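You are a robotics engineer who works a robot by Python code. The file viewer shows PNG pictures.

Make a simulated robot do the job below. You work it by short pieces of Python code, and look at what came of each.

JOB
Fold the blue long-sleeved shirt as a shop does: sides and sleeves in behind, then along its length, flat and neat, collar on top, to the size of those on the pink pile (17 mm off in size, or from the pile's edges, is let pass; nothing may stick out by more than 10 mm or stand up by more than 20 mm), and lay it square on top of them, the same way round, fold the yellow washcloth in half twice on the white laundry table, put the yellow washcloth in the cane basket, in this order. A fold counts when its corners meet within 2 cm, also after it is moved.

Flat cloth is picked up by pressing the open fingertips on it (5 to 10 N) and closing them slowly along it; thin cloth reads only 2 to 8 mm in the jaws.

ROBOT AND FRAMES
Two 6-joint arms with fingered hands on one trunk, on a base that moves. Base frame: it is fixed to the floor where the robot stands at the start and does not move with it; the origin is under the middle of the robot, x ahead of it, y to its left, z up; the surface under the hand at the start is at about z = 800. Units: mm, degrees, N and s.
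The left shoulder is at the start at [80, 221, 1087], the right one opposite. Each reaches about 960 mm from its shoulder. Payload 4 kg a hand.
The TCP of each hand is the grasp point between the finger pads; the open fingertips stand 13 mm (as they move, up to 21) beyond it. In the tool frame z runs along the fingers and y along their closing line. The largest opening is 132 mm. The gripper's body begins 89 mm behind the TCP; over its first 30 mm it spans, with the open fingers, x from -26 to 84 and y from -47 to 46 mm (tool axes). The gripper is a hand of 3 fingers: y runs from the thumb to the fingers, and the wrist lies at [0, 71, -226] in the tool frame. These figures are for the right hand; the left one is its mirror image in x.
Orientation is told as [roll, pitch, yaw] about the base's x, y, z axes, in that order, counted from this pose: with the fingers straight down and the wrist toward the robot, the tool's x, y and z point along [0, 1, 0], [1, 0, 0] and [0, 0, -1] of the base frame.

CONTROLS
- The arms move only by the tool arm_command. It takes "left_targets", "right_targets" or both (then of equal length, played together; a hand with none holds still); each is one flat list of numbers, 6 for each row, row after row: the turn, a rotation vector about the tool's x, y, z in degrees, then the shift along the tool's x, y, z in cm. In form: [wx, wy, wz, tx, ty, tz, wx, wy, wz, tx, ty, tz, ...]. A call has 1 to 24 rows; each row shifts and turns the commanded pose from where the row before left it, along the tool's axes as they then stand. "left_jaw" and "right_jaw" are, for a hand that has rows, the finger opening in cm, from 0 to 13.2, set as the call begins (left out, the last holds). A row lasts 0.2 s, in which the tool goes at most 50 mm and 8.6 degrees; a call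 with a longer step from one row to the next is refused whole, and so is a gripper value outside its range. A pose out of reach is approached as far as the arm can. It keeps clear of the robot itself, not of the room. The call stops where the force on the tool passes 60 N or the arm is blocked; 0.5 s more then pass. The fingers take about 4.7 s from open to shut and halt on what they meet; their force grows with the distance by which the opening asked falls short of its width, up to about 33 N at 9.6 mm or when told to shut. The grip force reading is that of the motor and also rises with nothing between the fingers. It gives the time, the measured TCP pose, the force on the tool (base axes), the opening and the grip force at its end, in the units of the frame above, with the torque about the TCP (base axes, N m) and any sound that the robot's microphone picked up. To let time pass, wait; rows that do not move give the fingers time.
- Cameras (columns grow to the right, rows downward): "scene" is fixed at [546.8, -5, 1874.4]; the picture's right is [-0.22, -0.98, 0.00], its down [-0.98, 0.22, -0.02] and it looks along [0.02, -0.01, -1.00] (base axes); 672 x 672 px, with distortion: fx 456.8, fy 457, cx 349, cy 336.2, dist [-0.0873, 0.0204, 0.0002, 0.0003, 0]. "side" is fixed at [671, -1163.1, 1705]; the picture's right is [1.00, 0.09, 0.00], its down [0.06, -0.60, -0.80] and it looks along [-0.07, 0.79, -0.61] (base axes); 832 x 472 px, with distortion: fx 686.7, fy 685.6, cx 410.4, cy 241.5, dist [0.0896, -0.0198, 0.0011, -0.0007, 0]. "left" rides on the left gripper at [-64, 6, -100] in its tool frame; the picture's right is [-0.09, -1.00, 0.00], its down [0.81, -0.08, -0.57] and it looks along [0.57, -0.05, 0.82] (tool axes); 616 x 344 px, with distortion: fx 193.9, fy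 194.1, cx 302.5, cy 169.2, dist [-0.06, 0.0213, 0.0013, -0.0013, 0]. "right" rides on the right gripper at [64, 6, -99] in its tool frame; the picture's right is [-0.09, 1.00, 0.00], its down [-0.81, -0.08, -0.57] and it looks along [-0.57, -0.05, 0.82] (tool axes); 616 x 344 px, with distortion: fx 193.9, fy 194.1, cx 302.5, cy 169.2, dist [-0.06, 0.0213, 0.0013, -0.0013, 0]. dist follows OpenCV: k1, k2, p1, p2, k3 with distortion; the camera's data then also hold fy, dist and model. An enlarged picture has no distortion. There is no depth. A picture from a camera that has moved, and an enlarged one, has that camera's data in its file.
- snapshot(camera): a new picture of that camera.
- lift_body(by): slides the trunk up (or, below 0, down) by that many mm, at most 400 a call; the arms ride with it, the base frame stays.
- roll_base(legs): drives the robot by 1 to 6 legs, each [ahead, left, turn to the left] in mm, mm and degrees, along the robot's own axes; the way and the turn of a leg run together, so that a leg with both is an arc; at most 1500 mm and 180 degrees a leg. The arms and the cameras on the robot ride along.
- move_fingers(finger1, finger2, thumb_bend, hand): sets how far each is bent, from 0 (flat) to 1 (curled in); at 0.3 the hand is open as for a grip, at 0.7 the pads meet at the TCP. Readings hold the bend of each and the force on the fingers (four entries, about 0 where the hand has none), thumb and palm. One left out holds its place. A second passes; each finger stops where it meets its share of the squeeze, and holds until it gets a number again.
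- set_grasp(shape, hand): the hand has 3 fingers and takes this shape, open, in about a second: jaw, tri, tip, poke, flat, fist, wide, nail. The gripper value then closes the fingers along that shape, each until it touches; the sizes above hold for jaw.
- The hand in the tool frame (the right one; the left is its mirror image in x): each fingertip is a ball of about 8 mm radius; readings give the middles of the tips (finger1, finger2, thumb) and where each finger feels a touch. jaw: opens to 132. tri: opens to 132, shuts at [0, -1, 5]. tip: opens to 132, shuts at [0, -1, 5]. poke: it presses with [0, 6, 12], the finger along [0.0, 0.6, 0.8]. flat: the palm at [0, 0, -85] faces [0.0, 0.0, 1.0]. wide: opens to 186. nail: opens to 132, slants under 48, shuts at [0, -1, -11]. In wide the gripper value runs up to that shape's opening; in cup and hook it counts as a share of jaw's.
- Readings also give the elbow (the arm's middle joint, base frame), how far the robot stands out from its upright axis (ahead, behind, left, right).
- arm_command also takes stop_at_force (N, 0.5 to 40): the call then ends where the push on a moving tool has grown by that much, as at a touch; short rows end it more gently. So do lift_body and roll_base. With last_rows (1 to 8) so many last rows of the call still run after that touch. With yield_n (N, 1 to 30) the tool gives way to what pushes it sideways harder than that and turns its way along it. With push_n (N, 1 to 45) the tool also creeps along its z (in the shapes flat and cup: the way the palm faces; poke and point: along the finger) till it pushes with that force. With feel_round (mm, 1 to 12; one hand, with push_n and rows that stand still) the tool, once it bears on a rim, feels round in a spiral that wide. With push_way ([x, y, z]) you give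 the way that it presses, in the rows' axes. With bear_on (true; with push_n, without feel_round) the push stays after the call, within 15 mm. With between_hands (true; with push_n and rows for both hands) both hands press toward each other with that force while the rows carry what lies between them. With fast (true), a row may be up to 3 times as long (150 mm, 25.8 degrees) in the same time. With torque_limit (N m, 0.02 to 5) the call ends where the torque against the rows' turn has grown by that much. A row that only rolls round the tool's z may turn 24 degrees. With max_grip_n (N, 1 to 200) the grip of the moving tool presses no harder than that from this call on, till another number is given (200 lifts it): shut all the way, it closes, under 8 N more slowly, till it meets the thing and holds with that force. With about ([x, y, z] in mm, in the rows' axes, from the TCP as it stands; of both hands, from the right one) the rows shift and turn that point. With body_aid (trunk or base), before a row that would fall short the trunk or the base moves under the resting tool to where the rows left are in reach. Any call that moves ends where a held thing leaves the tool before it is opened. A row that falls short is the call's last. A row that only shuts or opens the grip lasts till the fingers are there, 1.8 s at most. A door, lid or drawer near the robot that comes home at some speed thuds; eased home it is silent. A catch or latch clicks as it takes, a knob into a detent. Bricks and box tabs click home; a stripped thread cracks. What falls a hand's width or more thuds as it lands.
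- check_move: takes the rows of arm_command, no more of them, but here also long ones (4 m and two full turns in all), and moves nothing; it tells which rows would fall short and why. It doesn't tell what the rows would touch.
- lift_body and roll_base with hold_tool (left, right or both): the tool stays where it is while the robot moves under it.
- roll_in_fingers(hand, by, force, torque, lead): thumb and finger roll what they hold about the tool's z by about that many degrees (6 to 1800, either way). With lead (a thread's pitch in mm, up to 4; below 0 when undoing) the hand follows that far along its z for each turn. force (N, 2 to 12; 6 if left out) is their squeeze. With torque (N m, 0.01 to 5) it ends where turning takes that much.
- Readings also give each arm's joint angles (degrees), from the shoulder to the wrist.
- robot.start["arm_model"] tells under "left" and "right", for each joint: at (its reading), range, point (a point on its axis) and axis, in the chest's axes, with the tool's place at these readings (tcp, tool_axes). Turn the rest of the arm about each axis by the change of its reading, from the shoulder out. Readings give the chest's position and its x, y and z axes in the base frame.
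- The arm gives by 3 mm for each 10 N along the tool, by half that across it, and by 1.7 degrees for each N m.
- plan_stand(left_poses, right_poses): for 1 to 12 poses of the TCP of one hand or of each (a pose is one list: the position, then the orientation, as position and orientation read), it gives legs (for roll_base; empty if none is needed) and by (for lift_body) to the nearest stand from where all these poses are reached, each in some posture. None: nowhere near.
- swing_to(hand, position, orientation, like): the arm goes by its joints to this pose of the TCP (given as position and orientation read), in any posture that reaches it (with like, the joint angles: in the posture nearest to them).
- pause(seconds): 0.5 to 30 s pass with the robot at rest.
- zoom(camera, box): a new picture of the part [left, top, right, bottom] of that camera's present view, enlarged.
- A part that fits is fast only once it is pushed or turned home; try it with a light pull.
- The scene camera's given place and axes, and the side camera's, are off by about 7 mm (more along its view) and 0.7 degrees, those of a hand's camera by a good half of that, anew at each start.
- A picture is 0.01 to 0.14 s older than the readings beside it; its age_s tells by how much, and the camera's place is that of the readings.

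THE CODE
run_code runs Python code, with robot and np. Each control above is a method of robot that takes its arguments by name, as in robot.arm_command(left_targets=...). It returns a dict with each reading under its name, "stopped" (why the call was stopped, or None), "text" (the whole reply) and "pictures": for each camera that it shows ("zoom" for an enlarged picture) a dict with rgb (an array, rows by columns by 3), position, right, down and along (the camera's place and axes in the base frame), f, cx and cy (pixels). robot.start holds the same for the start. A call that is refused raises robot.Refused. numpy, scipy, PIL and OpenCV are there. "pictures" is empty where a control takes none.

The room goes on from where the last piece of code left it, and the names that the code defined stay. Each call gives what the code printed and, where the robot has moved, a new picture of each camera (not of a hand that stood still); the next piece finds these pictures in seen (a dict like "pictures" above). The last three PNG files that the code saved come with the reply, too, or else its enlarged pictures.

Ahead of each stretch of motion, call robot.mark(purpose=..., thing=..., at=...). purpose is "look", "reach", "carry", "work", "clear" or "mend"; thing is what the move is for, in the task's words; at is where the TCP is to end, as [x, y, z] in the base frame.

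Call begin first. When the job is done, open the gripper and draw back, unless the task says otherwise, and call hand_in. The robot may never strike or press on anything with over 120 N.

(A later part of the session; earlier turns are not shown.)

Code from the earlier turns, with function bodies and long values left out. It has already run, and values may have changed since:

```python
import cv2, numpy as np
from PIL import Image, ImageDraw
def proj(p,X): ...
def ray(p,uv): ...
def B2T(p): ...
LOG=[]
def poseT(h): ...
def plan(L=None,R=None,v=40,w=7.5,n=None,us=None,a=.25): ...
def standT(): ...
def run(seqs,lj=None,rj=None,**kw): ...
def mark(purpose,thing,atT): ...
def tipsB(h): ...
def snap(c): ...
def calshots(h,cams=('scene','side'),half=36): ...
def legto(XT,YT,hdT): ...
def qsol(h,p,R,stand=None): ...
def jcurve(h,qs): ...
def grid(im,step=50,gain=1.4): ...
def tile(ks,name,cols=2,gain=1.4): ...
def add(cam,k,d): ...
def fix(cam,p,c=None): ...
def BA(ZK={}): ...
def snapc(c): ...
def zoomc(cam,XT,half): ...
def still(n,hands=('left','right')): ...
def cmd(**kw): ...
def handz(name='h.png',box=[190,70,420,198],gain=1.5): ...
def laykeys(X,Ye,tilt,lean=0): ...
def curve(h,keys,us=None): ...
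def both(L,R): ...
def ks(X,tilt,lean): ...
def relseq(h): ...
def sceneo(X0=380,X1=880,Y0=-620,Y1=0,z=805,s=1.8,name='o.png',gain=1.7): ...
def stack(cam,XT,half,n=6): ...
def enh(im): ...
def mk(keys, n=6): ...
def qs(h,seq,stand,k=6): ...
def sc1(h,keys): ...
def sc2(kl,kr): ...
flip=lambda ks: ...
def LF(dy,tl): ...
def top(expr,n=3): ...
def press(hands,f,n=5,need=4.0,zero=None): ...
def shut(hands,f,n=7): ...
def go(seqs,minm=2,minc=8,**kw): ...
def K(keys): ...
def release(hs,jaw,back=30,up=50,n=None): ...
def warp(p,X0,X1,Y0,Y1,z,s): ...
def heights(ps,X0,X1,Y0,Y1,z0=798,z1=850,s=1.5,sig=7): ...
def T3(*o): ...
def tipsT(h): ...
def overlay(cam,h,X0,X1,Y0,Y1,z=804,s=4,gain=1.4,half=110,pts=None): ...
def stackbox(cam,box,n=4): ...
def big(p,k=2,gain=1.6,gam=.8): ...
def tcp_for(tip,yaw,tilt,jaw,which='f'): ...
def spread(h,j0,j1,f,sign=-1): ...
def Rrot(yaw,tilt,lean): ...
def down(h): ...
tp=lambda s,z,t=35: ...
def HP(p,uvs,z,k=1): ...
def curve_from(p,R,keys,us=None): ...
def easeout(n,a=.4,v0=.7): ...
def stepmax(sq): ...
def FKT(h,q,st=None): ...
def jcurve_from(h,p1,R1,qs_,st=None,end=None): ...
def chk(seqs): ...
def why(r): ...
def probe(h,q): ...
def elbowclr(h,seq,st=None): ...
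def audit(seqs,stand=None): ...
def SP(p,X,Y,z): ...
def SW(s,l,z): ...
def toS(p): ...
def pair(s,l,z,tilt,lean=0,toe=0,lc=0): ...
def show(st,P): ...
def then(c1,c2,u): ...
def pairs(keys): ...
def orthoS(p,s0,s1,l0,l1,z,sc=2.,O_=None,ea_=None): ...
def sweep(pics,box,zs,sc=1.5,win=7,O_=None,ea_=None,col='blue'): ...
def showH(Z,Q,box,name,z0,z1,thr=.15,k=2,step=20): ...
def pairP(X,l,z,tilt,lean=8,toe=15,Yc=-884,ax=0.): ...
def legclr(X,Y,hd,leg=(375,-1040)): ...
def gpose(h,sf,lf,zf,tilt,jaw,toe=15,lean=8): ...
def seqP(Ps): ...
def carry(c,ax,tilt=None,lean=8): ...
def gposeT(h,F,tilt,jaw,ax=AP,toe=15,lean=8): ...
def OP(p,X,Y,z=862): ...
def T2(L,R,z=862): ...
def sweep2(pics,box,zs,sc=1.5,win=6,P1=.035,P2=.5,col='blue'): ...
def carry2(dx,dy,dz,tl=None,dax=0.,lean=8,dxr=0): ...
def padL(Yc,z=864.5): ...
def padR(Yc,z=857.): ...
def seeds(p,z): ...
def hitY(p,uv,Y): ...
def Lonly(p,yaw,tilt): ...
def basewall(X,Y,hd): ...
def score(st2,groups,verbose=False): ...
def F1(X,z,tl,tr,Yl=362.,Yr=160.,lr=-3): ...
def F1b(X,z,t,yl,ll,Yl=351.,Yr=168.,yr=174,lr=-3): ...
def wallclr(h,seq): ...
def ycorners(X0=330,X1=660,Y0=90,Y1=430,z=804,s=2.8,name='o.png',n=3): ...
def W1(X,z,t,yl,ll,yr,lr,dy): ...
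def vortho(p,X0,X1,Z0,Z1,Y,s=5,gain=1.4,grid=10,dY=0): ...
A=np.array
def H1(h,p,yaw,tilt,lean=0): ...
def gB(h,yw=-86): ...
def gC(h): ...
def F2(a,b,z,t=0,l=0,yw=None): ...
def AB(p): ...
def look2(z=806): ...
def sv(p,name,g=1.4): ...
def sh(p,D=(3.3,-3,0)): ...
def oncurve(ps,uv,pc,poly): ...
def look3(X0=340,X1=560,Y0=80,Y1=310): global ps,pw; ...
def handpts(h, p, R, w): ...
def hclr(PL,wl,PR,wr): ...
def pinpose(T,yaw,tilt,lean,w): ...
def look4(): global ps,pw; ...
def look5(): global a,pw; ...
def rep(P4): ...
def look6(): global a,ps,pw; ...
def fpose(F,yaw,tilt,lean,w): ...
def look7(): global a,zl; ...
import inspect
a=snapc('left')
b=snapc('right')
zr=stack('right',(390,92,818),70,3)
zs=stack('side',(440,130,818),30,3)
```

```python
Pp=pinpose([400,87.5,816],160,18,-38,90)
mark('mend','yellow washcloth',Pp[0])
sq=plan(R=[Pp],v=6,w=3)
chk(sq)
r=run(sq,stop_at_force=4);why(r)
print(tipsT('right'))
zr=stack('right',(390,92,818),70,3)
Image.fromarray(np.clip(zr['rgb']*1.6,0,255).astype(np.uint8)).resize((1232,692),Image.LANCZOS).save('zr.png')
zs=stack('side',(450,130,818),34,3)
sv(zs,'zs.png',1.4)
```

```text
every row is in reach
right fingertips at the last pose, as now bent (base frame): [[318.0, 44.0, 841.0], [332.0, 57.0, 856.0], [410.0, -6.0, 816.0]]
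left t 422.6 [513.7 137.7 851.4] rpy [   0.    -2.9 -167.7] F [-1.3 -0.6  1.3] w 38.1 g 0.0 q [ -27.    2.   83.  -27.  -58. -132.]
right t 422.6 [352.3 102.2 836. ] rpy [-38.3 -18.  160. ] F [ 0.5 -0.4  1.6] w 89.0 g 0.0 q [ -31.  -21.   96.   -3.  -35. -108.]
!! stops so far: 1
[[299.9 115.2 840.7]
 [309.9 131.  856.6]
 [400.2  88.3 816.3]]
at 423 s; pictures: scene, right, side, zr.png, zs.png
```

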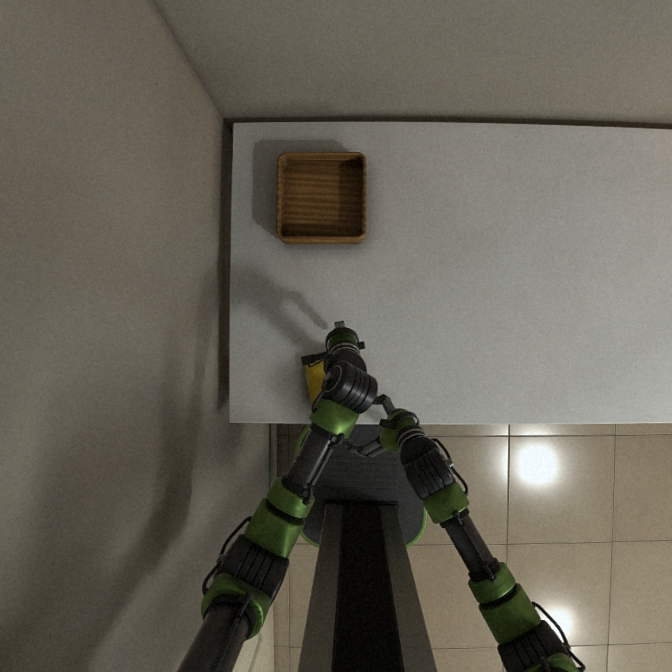

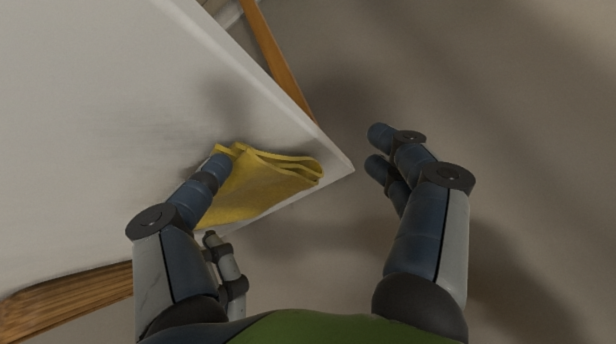

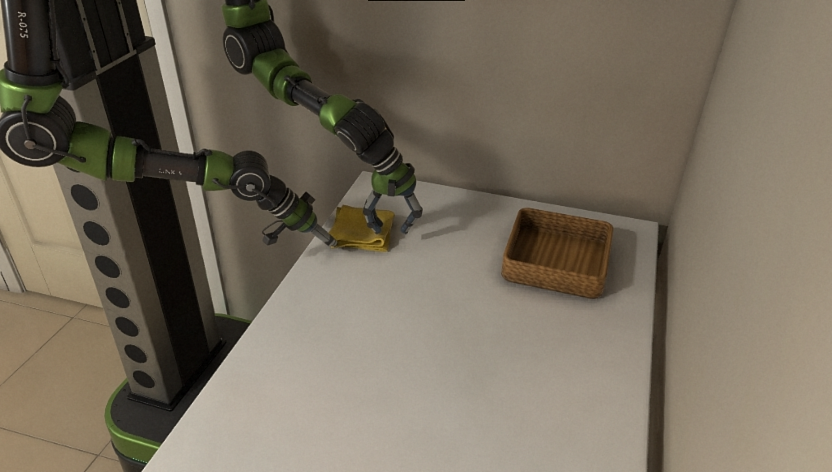

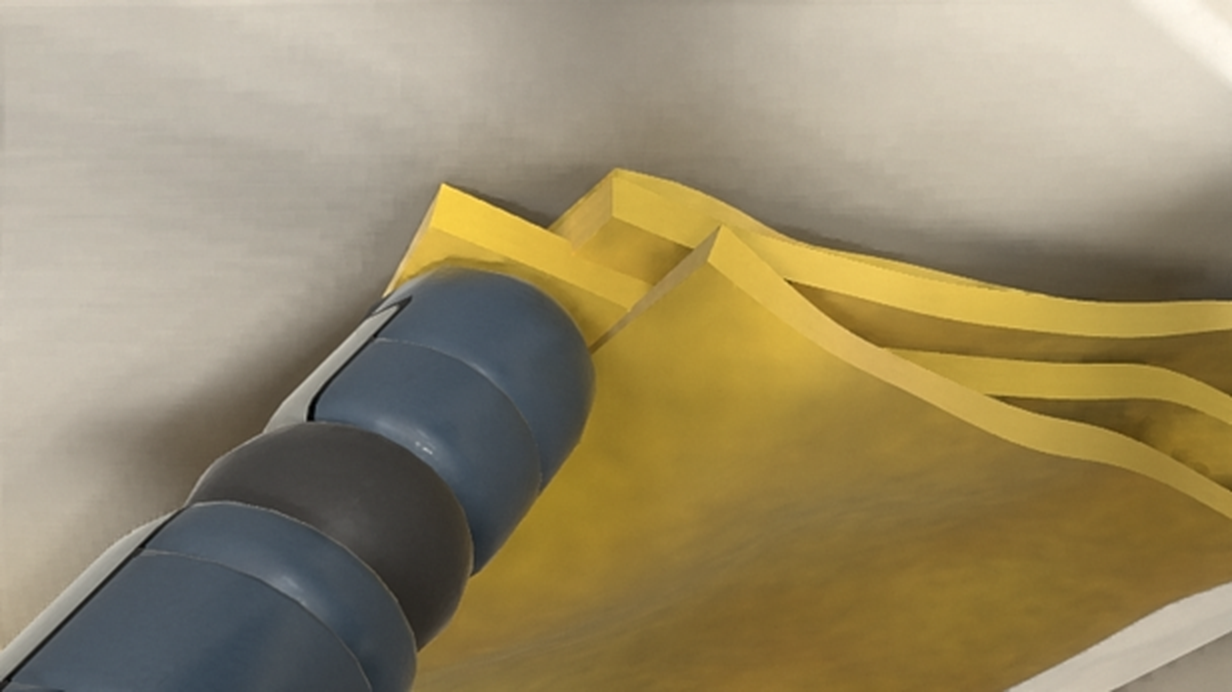

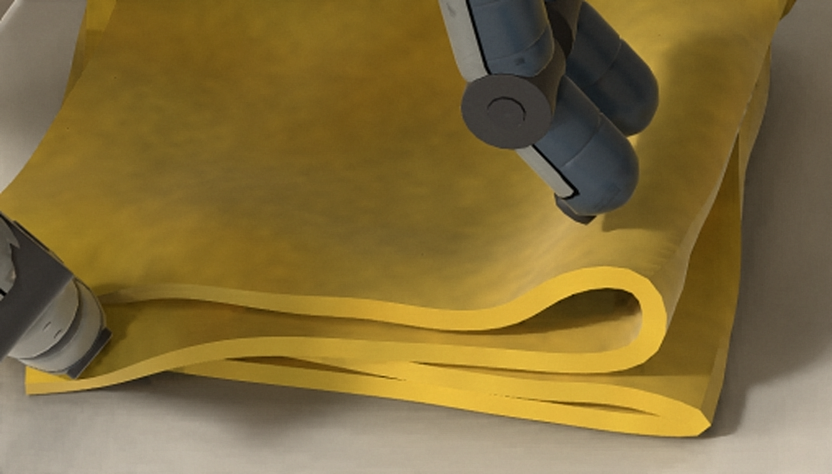

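```python
for k,uv,zz in [('inner',(432,225),(809,812)),('2nd',(612,215),(808,811)),('top',(708,262),(816,820,824))]:
    print(k,[HP(zr,[uv],z,2) for z in zz])
print([ (x['right_wrist_force']) for x in LOG[-4:]])
zl=stack('left',(395,100,818),60,3)
Image.fromarray(np.clip(zl['rgb']*1.4,0,255).astype(np.uint8)).resize((1232,692),Image.LANCZOS).save('zl.png')
zs=stack('side',(410,110,818),24,3)
sv(zs,'zs.png',1.4)
```

```text
inner [array([[392.7,  78.1, 809. ]]), array([[389.4,  74.3, 812. ]])]
2nd [array([[386.5,  90.8, 808. ]]), array([[383.5,  86.5, 811. ]])]
top [array([[379.8,  91.3, 816. ]]), array([[375.8,  84.7, 820. ]]), array([[371.7,  78.2, 824. ]])]
[[0.4, -0.3, 0.1], [-0.4, -0.5, 0.1], [0.4, -0.5, 0.7], [0.4, -0.5, 1.6]]
at 423 s; pictures: zl.png, zs.png
```

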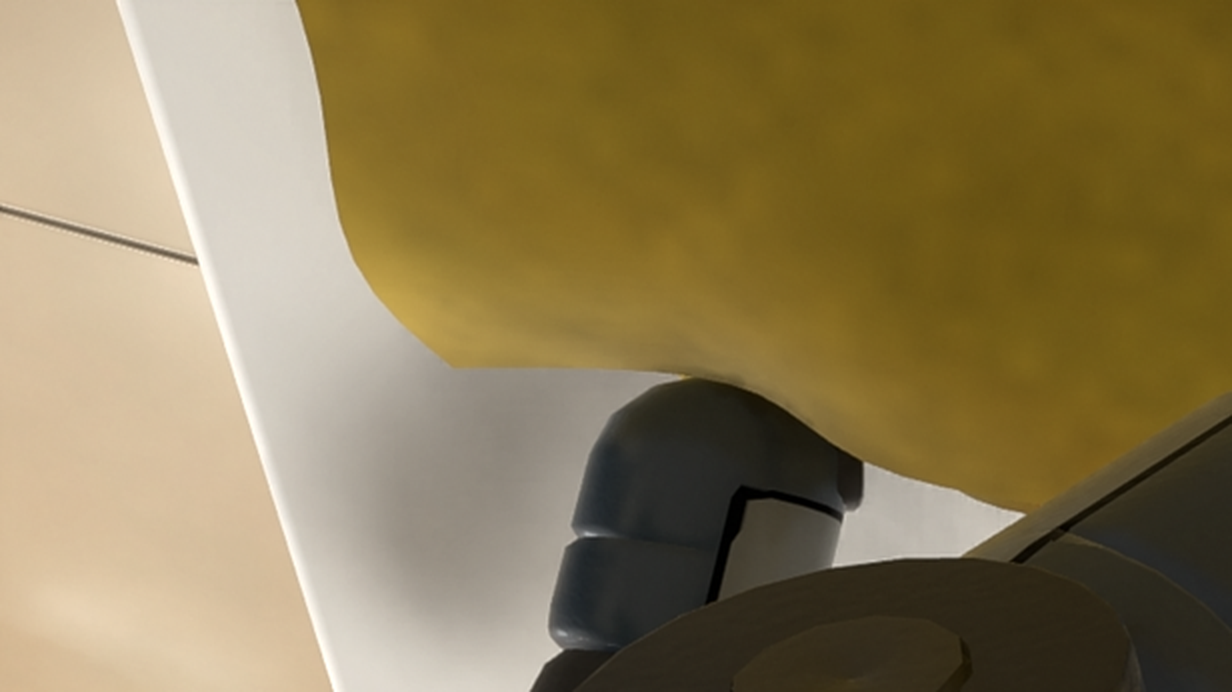

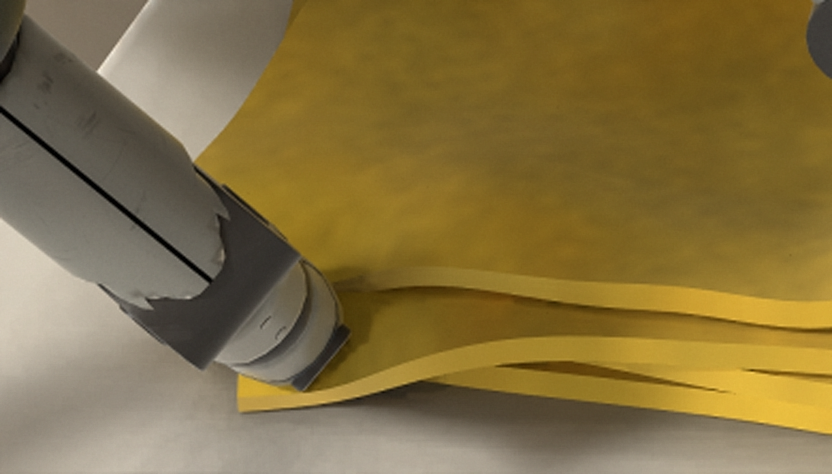

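```python
Pp=pinpose([400.2,88,814.5],160,18,-38,90)
u12=A([np.cos(np.radians(12)),np.sin(np.radians(12)),0])
F0=A([487,132,836.]);F1=F0+u12*11+[0,0,-0.5]
L0=fpose(F0,192,3,0,38);L1=fpose(F1,192,3,0,38)
mark('mend','yellow washcloth',L1[0])
sq=plan(L=[L0],R=[Pp],v=6,w=3)
r=run(sq);why(r)
zs0=stack('side',(450,130,818),34,2);sv(zs0,'zs0.png',1.4)
sq=plan(L=[L1],v=4,w=3)
r=run(sq);why(r)
print(tipsT('left'),tipsT('right'))
zr=stack('right',(390,92,818),70,3)
Image.fromarray(np.clip(zr['rgb']*1.6,0,255).astype(np.uint8)).resize((1232,692),Image.LANCZOS).save('zr.png')
zs=stack('side',(450,130,818),34,3)
sv(zs,'zs.png',1.4)
```

```text
left t 423.6 [513.3 138.1 839.1] rpy [  -0.1   -3.  -168.1] F [-1.  -0.3  1.8] w 38.1 g 0.0 q [ -26.    3.   81.  -27.  -56. -131.]
right t 423.6 [352.4 102.7 834.9] rpy [-38.3 -17.8 160. ] F [ 0.3 -1.   3.3] w 92.2 g 0.1 q [ -32.  -21.   95.   -4.  -35. -107.]
!! stops so far: 1
left t 424.7 [524.2 139.4 839.3] rpy [   0.    -3.  -168.2] F [-1.7 -0.4  1.1] w 38.1 g 0.0 q [ -26.    4.   79.  -27.  -56. -132.]
right t 424.7 [352.1 102.9 834.7] rpy [-38.3 -17.9 160.1] F [ 0.4 -0.5  2.9] w 89.3 g 0.0 q [ -32.  -21.   95.   -3.  -35. -107.]
!! stops so far: 1
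[[494.5 145.7 836. ]
 [499.  122.4 835.8]
 [552.7 145.  834.1]] [[299.7 115.8 839.3]
 [309.6 131.6 855.3]
 [399.8  88.  814.9]]
at 425 s; pictures: scene, left, side, zs0.png, zr.png, zs.png
```

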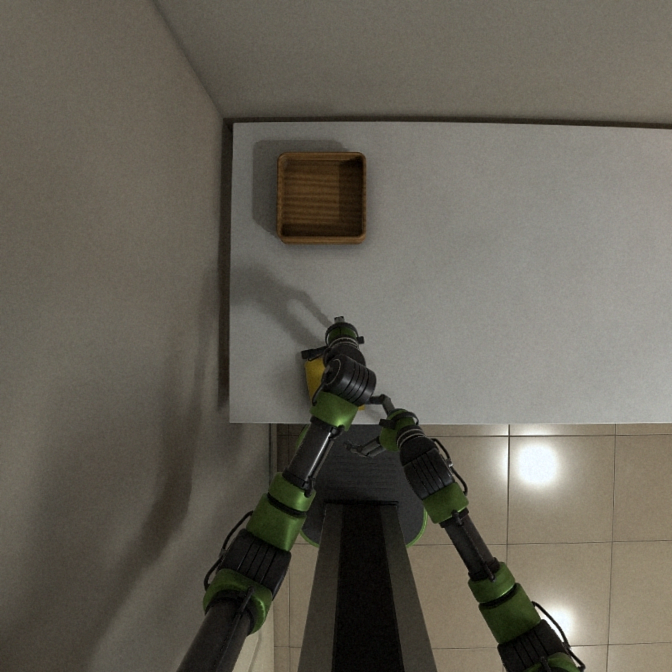

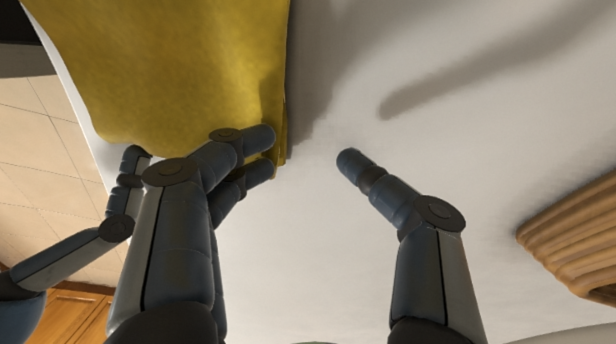

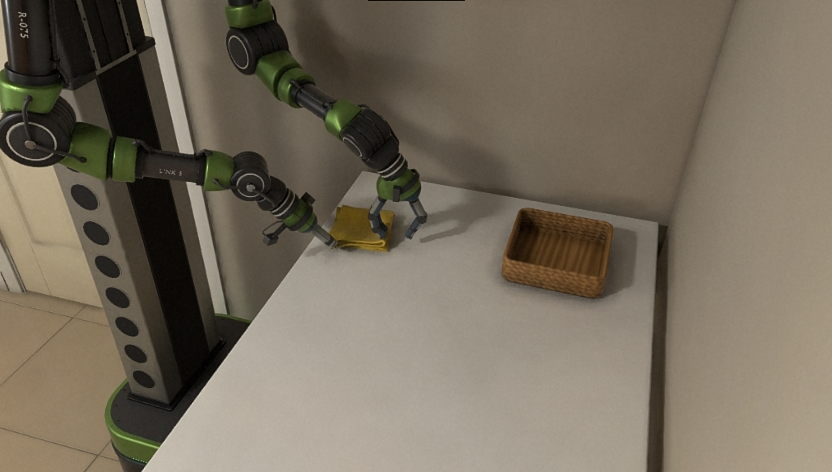

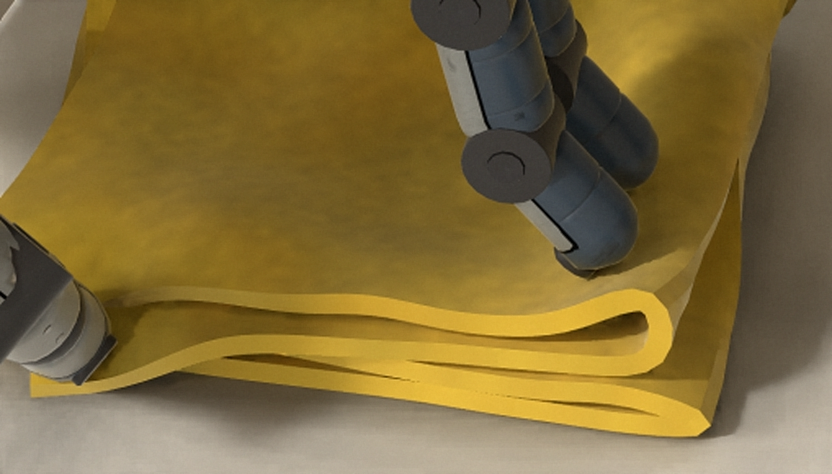

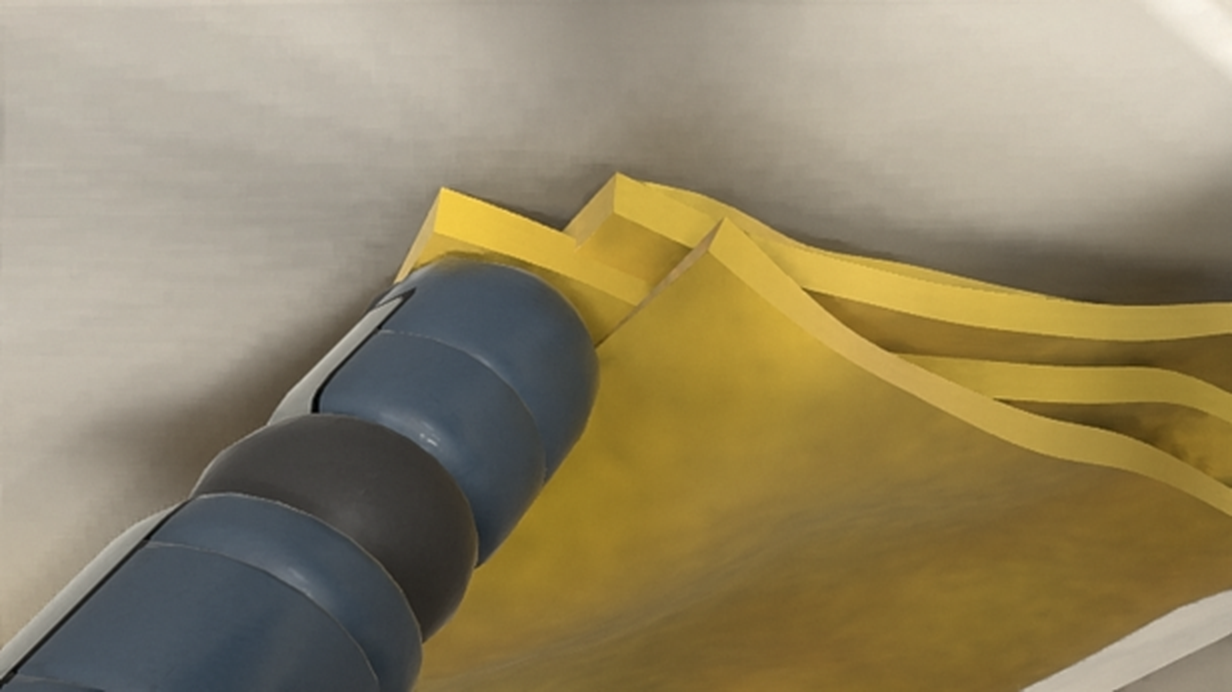

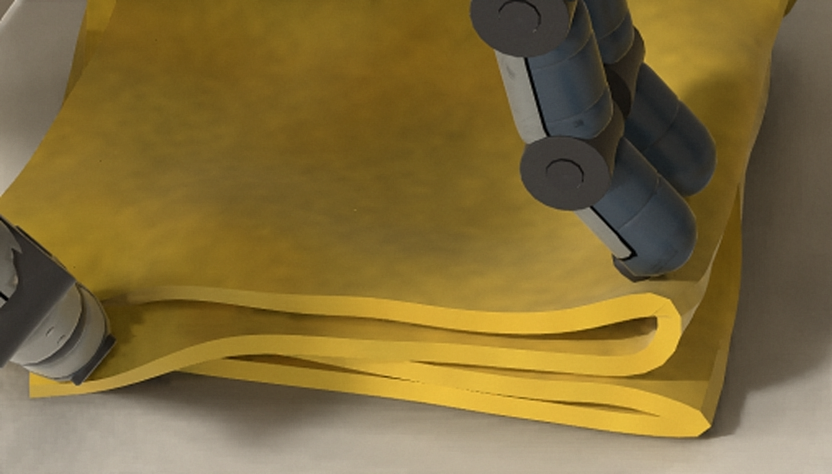

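```python
Pu=pinpose([398.5,83.5,824],160,18,-38,90)
Pp=pinpose([397.8,82.8,812.8],160,18,-38,90)
Lu=fpose(F0+u12*5+[0,0,10],192,3,0,38)
L0=fpose(F0+u12*(-3)+[0,0,5],192,3,0,38)
mark('mend','yellow washcloth',Pp[0])
Pv=pinpose([399.8,87,823],160,18,-38,90)
sq=plan(L=[fpose(F1+[0,0,7],192,3,0,38),Lu],R=[Pv,Pu],v=6,w=3)
r=run(sq);why(r)
zr0=stack('right',(390,92,818),70,2)
Image.fromarray(np.clip(zr0['rgb']*1.6,0,255).astype(np.uint8)).resize((1232,692),Image.LANCZOS).save('zr0.png')
zl=stack('left',(395,100,818),60,3)
Image.fromarray(np.clip(zl['rgb']*1.4,0,255).astype(np.uint8)).resize((1232,692),Image.LANCZOS).save('zl.png')
zs=stack('side',(450,130,818),34,3)
sv(zs,'zs.png',1.4)
print(tipsT('left'),tipsT('right'))
```

```text
left t 425.7 [518.6 139.  849.7] rpy [  -0.1   -2.9 -168.1] F [-0.8 -0.4  0.9] w 38.1 g 0.0 q [ -26.    3.   82.  -26.  -58. -133.]
right t 425.7 [350.4  98.9 843. ] rpy [-37.6 -18.2 160.3] F [ 0.5 -0.1  0.4] w 91.8 g 0.1 q [ -31.  -22.   97.   -2.  -37. -110.]
!! stops so far: 1
[[488.8 145.3 846.3]
 [493.4 121.9 846.1]
 [547.1 144.7 844.5]] [[297.9 111.5 847.9]
 [307.9 127.5 863.7]
 [398.8  84.8 822.5]]
at 426 s; pictures: scene, right, left, side, zr0.png, zl.png, zs.png
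```

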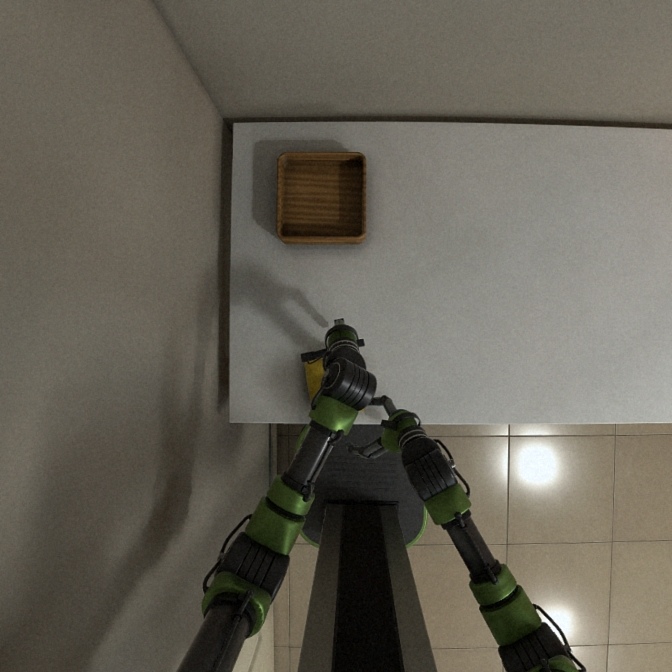

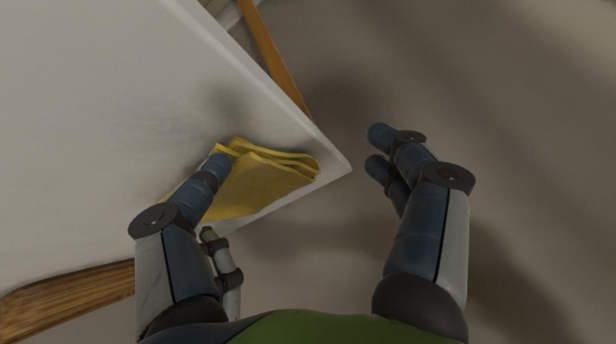

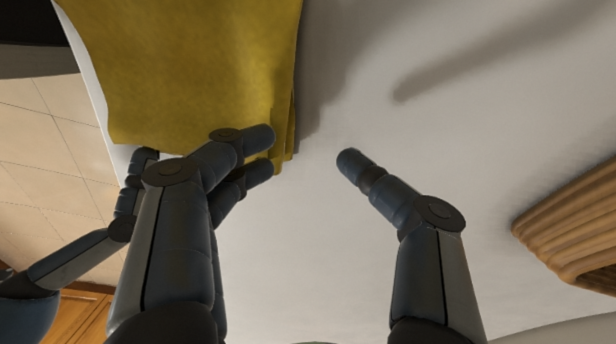

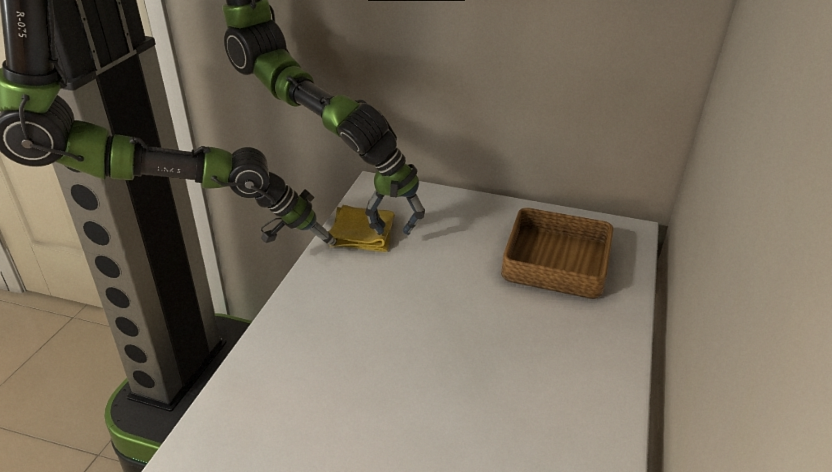

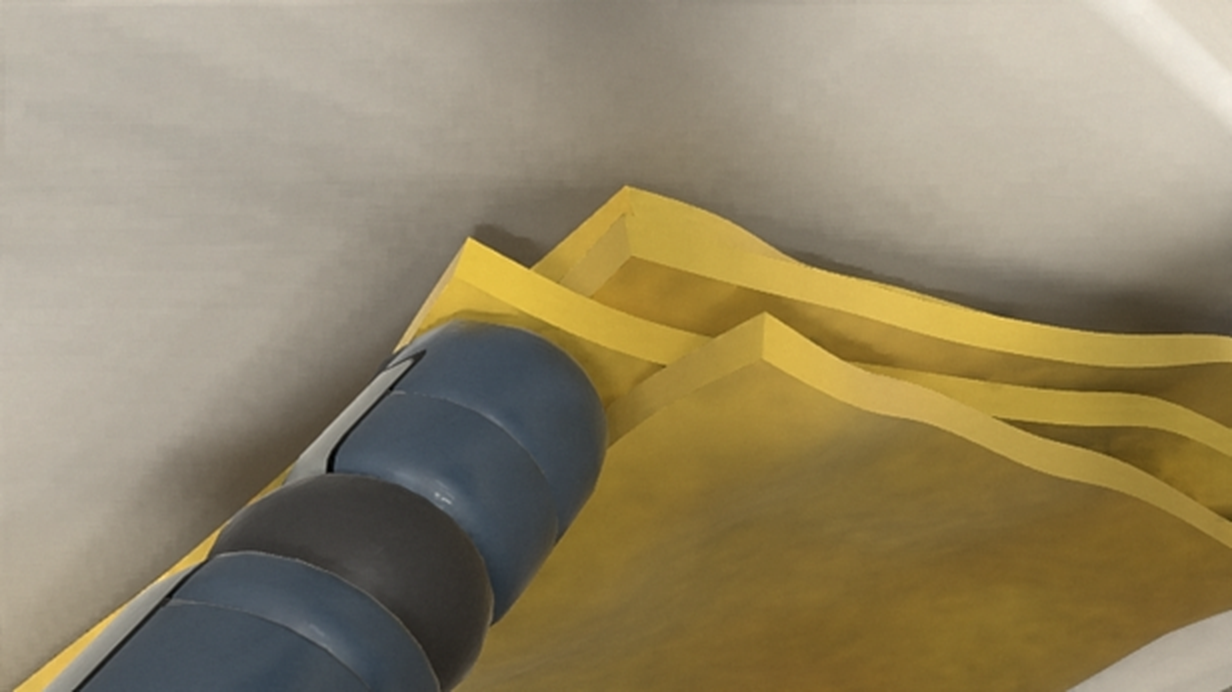

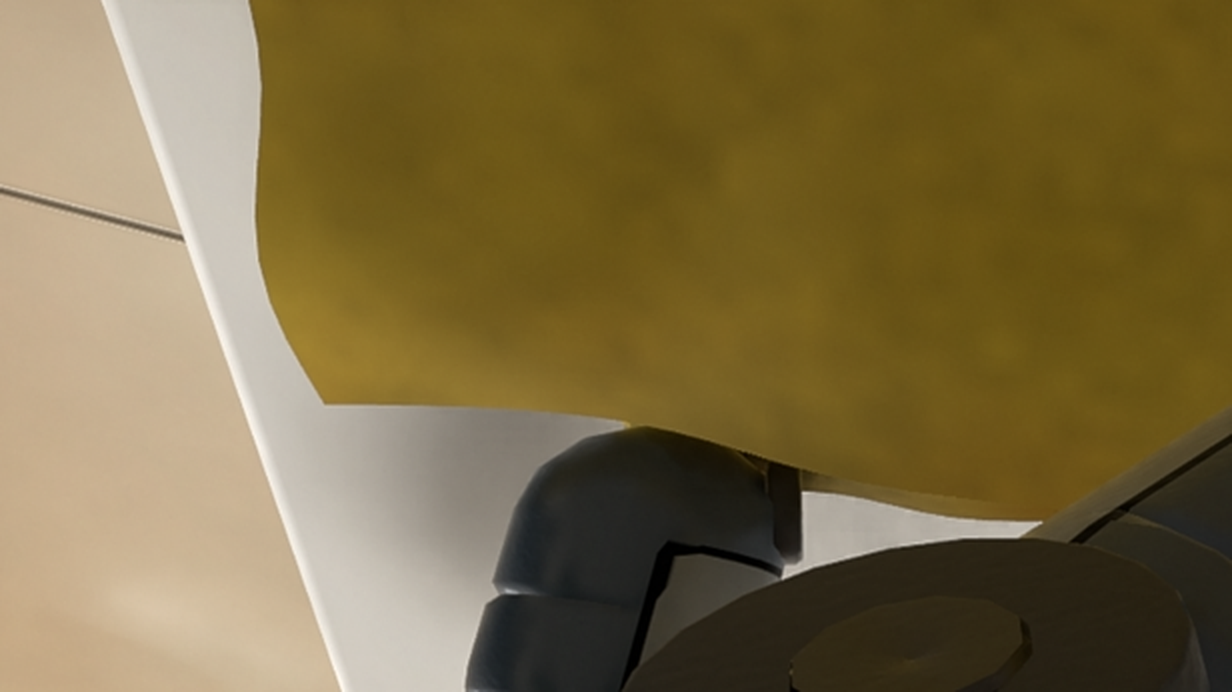

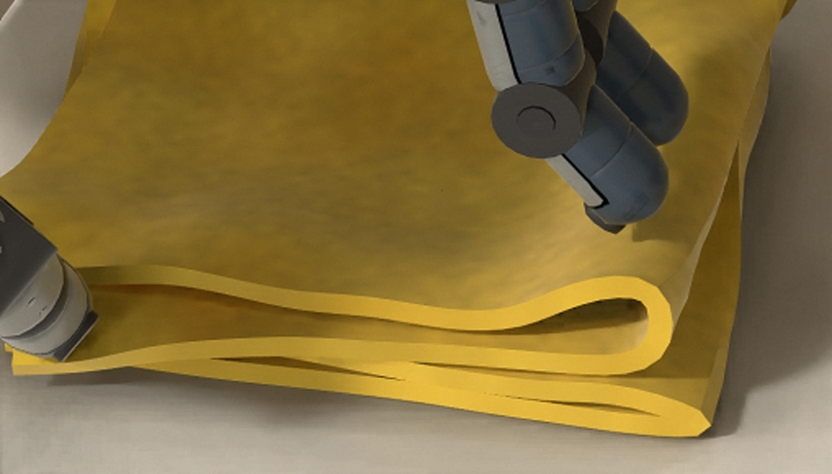

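```python
print(T3((zl,(162,202)),(zr0,(382.5,180))))
def curve3(p1,uvs,p2,poly,k1=1,k2=1):
    out=[]
    poly=np.array(poly,float)/k2;tt=np.linspace(0,1,30)[:,None];C=np.vstack([a+(b-a)*tt for a,b in zip(poly[:-1],poly[1:])])
    for uv in uvs:
        d=ray(p1,[np.array(uv,float)/k1])[0];zz=np.linspace(795,870,400);X=p1['position']+d*((zz-p1['position'][2])/d[2])[:,None]
        e=np.linalg.norm(proj(p2,X)[:,None]-C[None],axis=-1).min(1);i=e.argmin();print(uv,B2T(X[i]).round(1),e[i].round(1))
curve3(zr0,[(700,385),(650,413),(610,443)],zl,[(324,404),(450,406),(550,413),(630,423),(720,447),(800,470),(900,490),(1040,520)],2,2)
print(HP(zr0,[(460,280)],812,2),HP(zr0,[(460,280)],814,2),HP(zr0,[(632,257)],809,2),HP(zr0,[(632,257)],811,2))
for uv in [(630,423),(720,447),(800,470)]:
    print([HP(zl,[uv],z,2) for z in (820,824,828)])
```

```text
(array([378.1,  92.6, 825.4]), np.float64(0.3))
(700, 385) [385.8  94.  823.2] 0.1
(650, 413) [392.   95.2 822.3] 1.0
(610, 443) [397.2  96.  822.3] 0.9
[[394.5  80.4 812. ]] [[392.4  77.8 814. ]] [[388.3  94.3 809. ]] [[386.5  91.5 811. ]]
[array([[396.7,  94.5, 820. ]]), array([[400.1,  97.8, 824. ]]), array([[403.4, 101.1, 828. ]])]
[array([[403.6,  94.5, 820. ]]), array([[406.7,  97.8, 824. ]]), array([[409.9, 101.2, 828. ]])]
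[array([[409.8,  94.4, 820. ]]), array([[412.7,  97.7, 824. ]]), array([[415.7, 101.1, 828. ]])]
at 426 s; pictures: none, as the robot has not moved
```

```python
Pp=pinpose([397.6,81.8,811.0],160,18,-38,90)
F0=A([486,132,835.5])
L0=fpose(F0,192,3,0,38)
mark('mend','yellow washcloth',Pp[0])
sq=plan(R=[Pp],v=5,w=3)
r=run(sq,stop_at_force=3.5);why(r)
print(tipsT('right'))
zr0=stack('right',(390,92,818),70,2)
Image.fromarray(np.clip(zr0['rgb']*1.6,0,255).astype(np.uint8)).resize((1232,692),Image.LANCZOS).save('zr0.png')
zl=stack('left',(395,100,818),60,3)
Image.fromarray(np.clip(zl['rgb']*1.4,0,255).astype(np.uint8)).resize((1232,692),Image.LANCZOS).save('zl.png')
zs=stack('side',(450,130,818),34,3)
sv(zs,'zs.png',1.4)
```

```text
STOPPED stopped in row 4 (right hand): the force on the tool changed by as much as was asked; the commanded pose now lies on the row's line, as far along as the tool got
left t 427.2 [519.4 138.8 849.5] rpy [  -0.1   -3.  -168.1] F [-0.9 -0.2  1. ] w 38.1 g 0.1 q [ -26.    3.   82.  -26.  -58. -133.]
right t 427.2 [349.7  96.2 832.7] rpy [-37.8 -17.8 159.9] F [ 0.4 -0.5  0.6] w 89.3 g 0.1 q [ -31.  -22.   96.   -3.  -35. -109.]
!! stops so far: 1
!! stopped in row 4 (right hand): the force on the tool changed by as much as was asked; the commanded pose now lies on the row's line, as far along as the tool got
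[[297.3 109.2 837.2]
 [307.3 125.1 853.1]
 [398.3  81.6 813.7]]
at 427 s; pictures: scene, right, side, zr0.png, zl.png, zs.png
```

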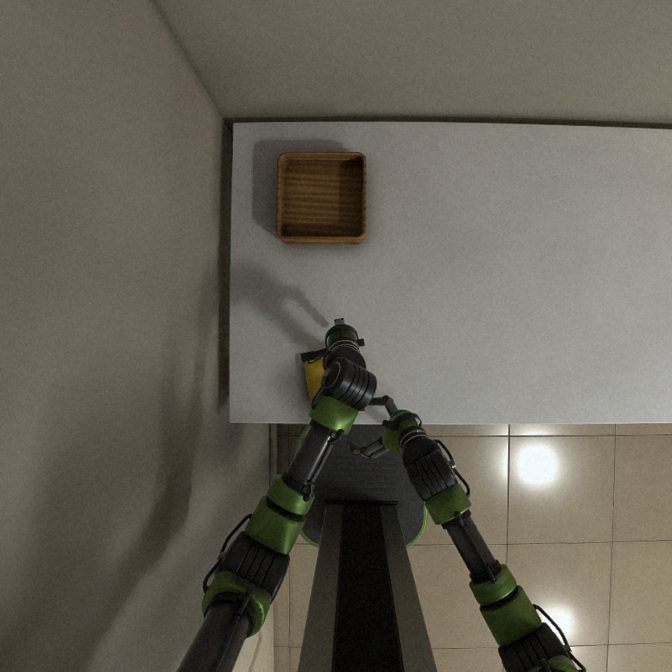

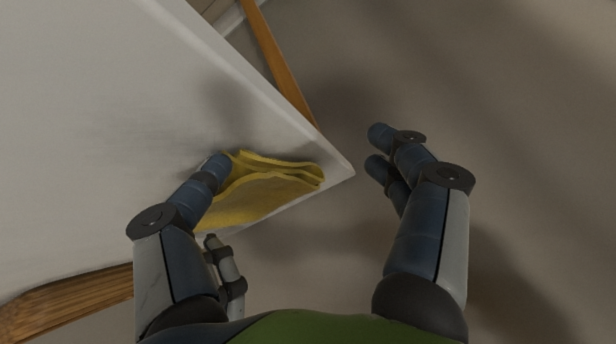

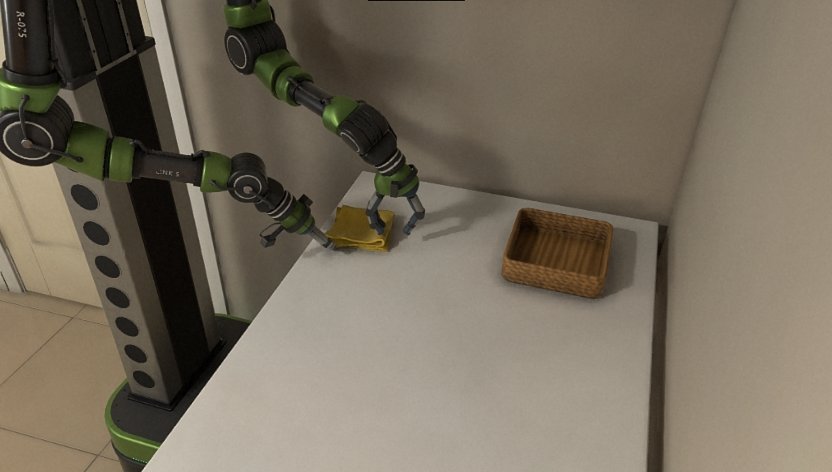

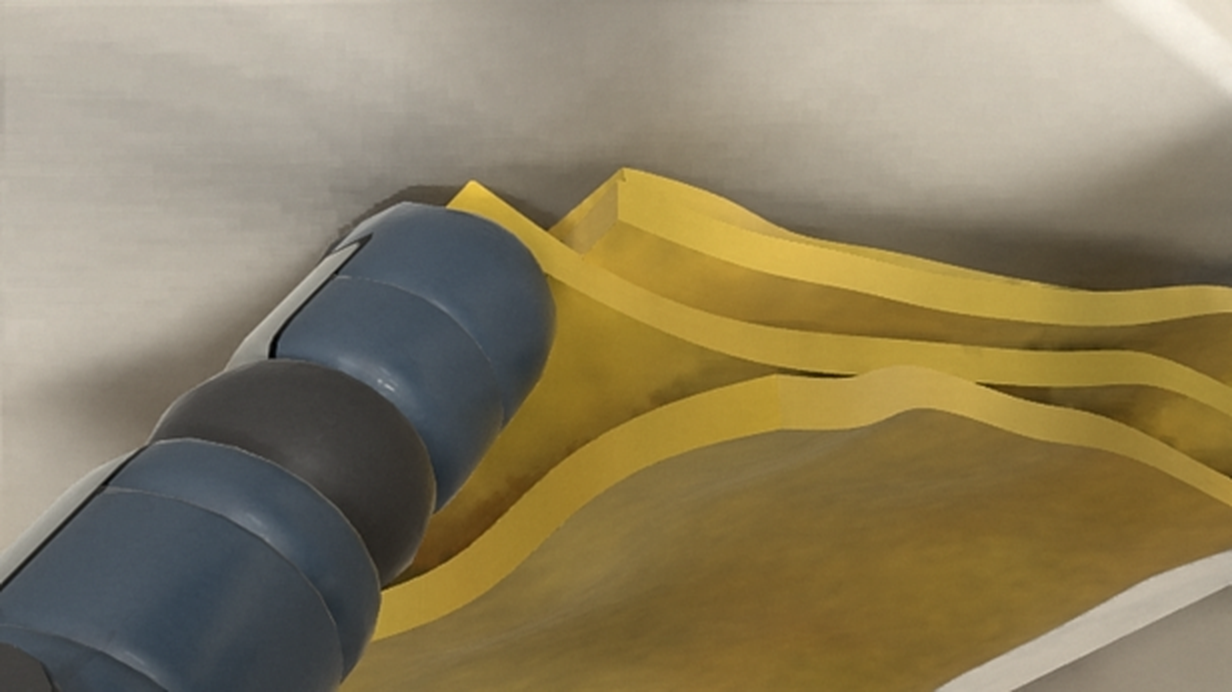

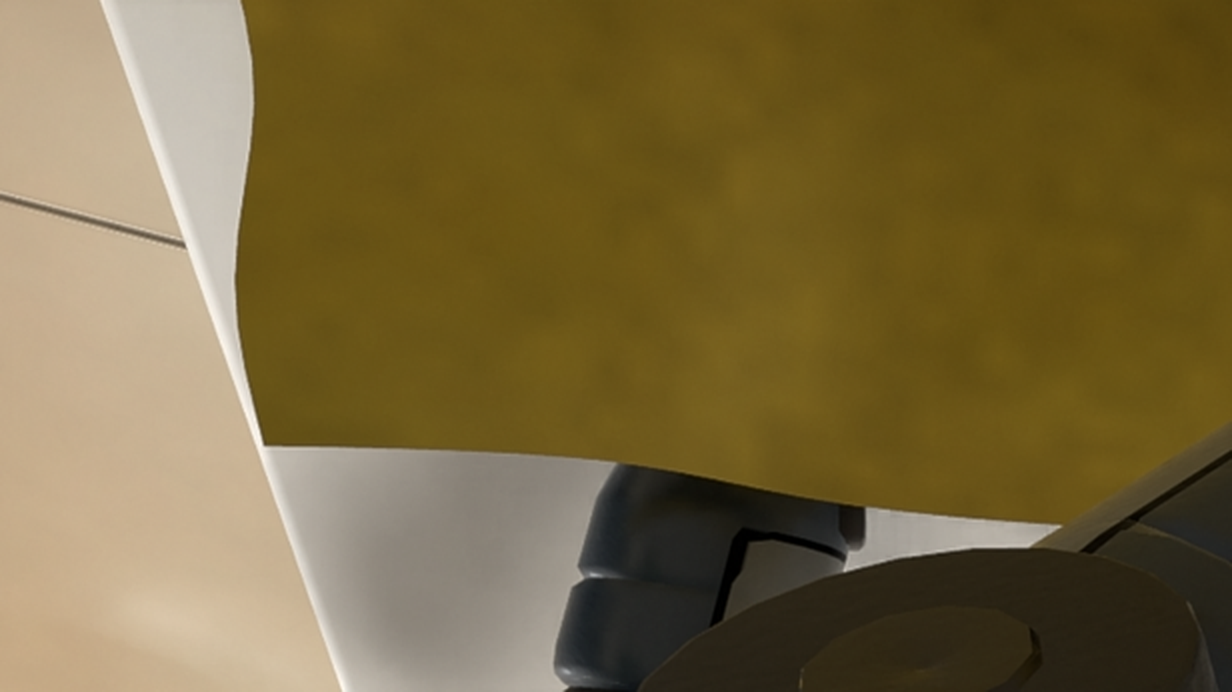

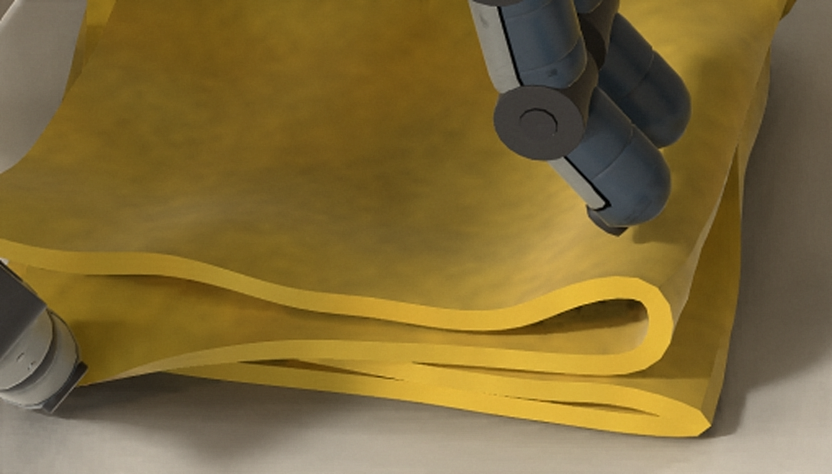

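```python
pr,Rr=poseT('right')
Pp=(pr+[0,0.8,-1.3],Rr)
F1=F0+u12*10
L0=fpose(F0,192,3,0,38);L1=fpose(F1,192,3,0,38)
mark('mend','yellow washcloth',L1[0])
s1=plan(L=[fpose(F0+[1,0,5],192,3,0,38),L0],R=[(pr+[0,.4,-.6],Rr),Pp],v=6,w=3)
r=run(s1);why(r)
zs0=stack('side',(450,130,818),34,2);sv(zs0,'zs0.png',1.4)
sq=plan(L=[L1],v=4,w=3)
r=run(sq);why(r)
print(tipsT('left'),tipsT('right'))
zr=stack('right',(390,92,818),70,3)
Image.fromarray(np.clip(zr['rgb']*1.6,0,255).astype(np.uint8)).resize((1232,692),Image.LANCZOS).save('zr.png')
zl=stack('left',(395,100,818),60,3)
Image.fromarray(np.clip(zl['rgb']*1.4,0,255).astype(np.uint8)).resize((1232,692),Image.LANCZOS).save('zl.png')
zs=stack('side',(450,130,818),34,3)
sv(zs,'zs.png',1.4)
```

```text
left t 428.3 [511.7 137.9 838.9] rpy [  -0.1   -3.  -168.1] F [-0.9 -0.3  1.9] w 38.1 g 0.0 q [ -27.    2.   81.  -27.  -56. -131.]
right t 428.3 [349.7  97.2 832.6] rpy [-37.9 -17.6 159.8] F [-0.1 -1.6  4.2] w 91.2 g 0.0 q [ -31.  -22.   95.   -4.  -34. -108.]
!! stops so far: 1
left t 429.6 [522.8 139.9 839.4] rpy [  -0.1   -2.9 -168.2] F [-0.7 -0.7  1.5] w 38.1 g 0.2 q [ -26.    4.   79.  -27.  -56. -132.]
right t 429.6 [349.6  97.7 832. ] rpy [-37.9 -17.6 159.9] F [ 1.1 -0.6  3.4] w 88.3 g 0.1 q [ -31.  -21.   95.   -4.  -34. -108.]
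!! stops so far: 1
[[493.  146.2 836. ]
 [497.6 122.9 835.8]
 [551.3 145.5 834.2]] [[297.2 110.7 836.3]
 [307.2 126.6 852.2]
 [398.3  81.9 813.4]]
at 430 s; pictures: scene, left, side, zr.png, zl.png, zs.png
```

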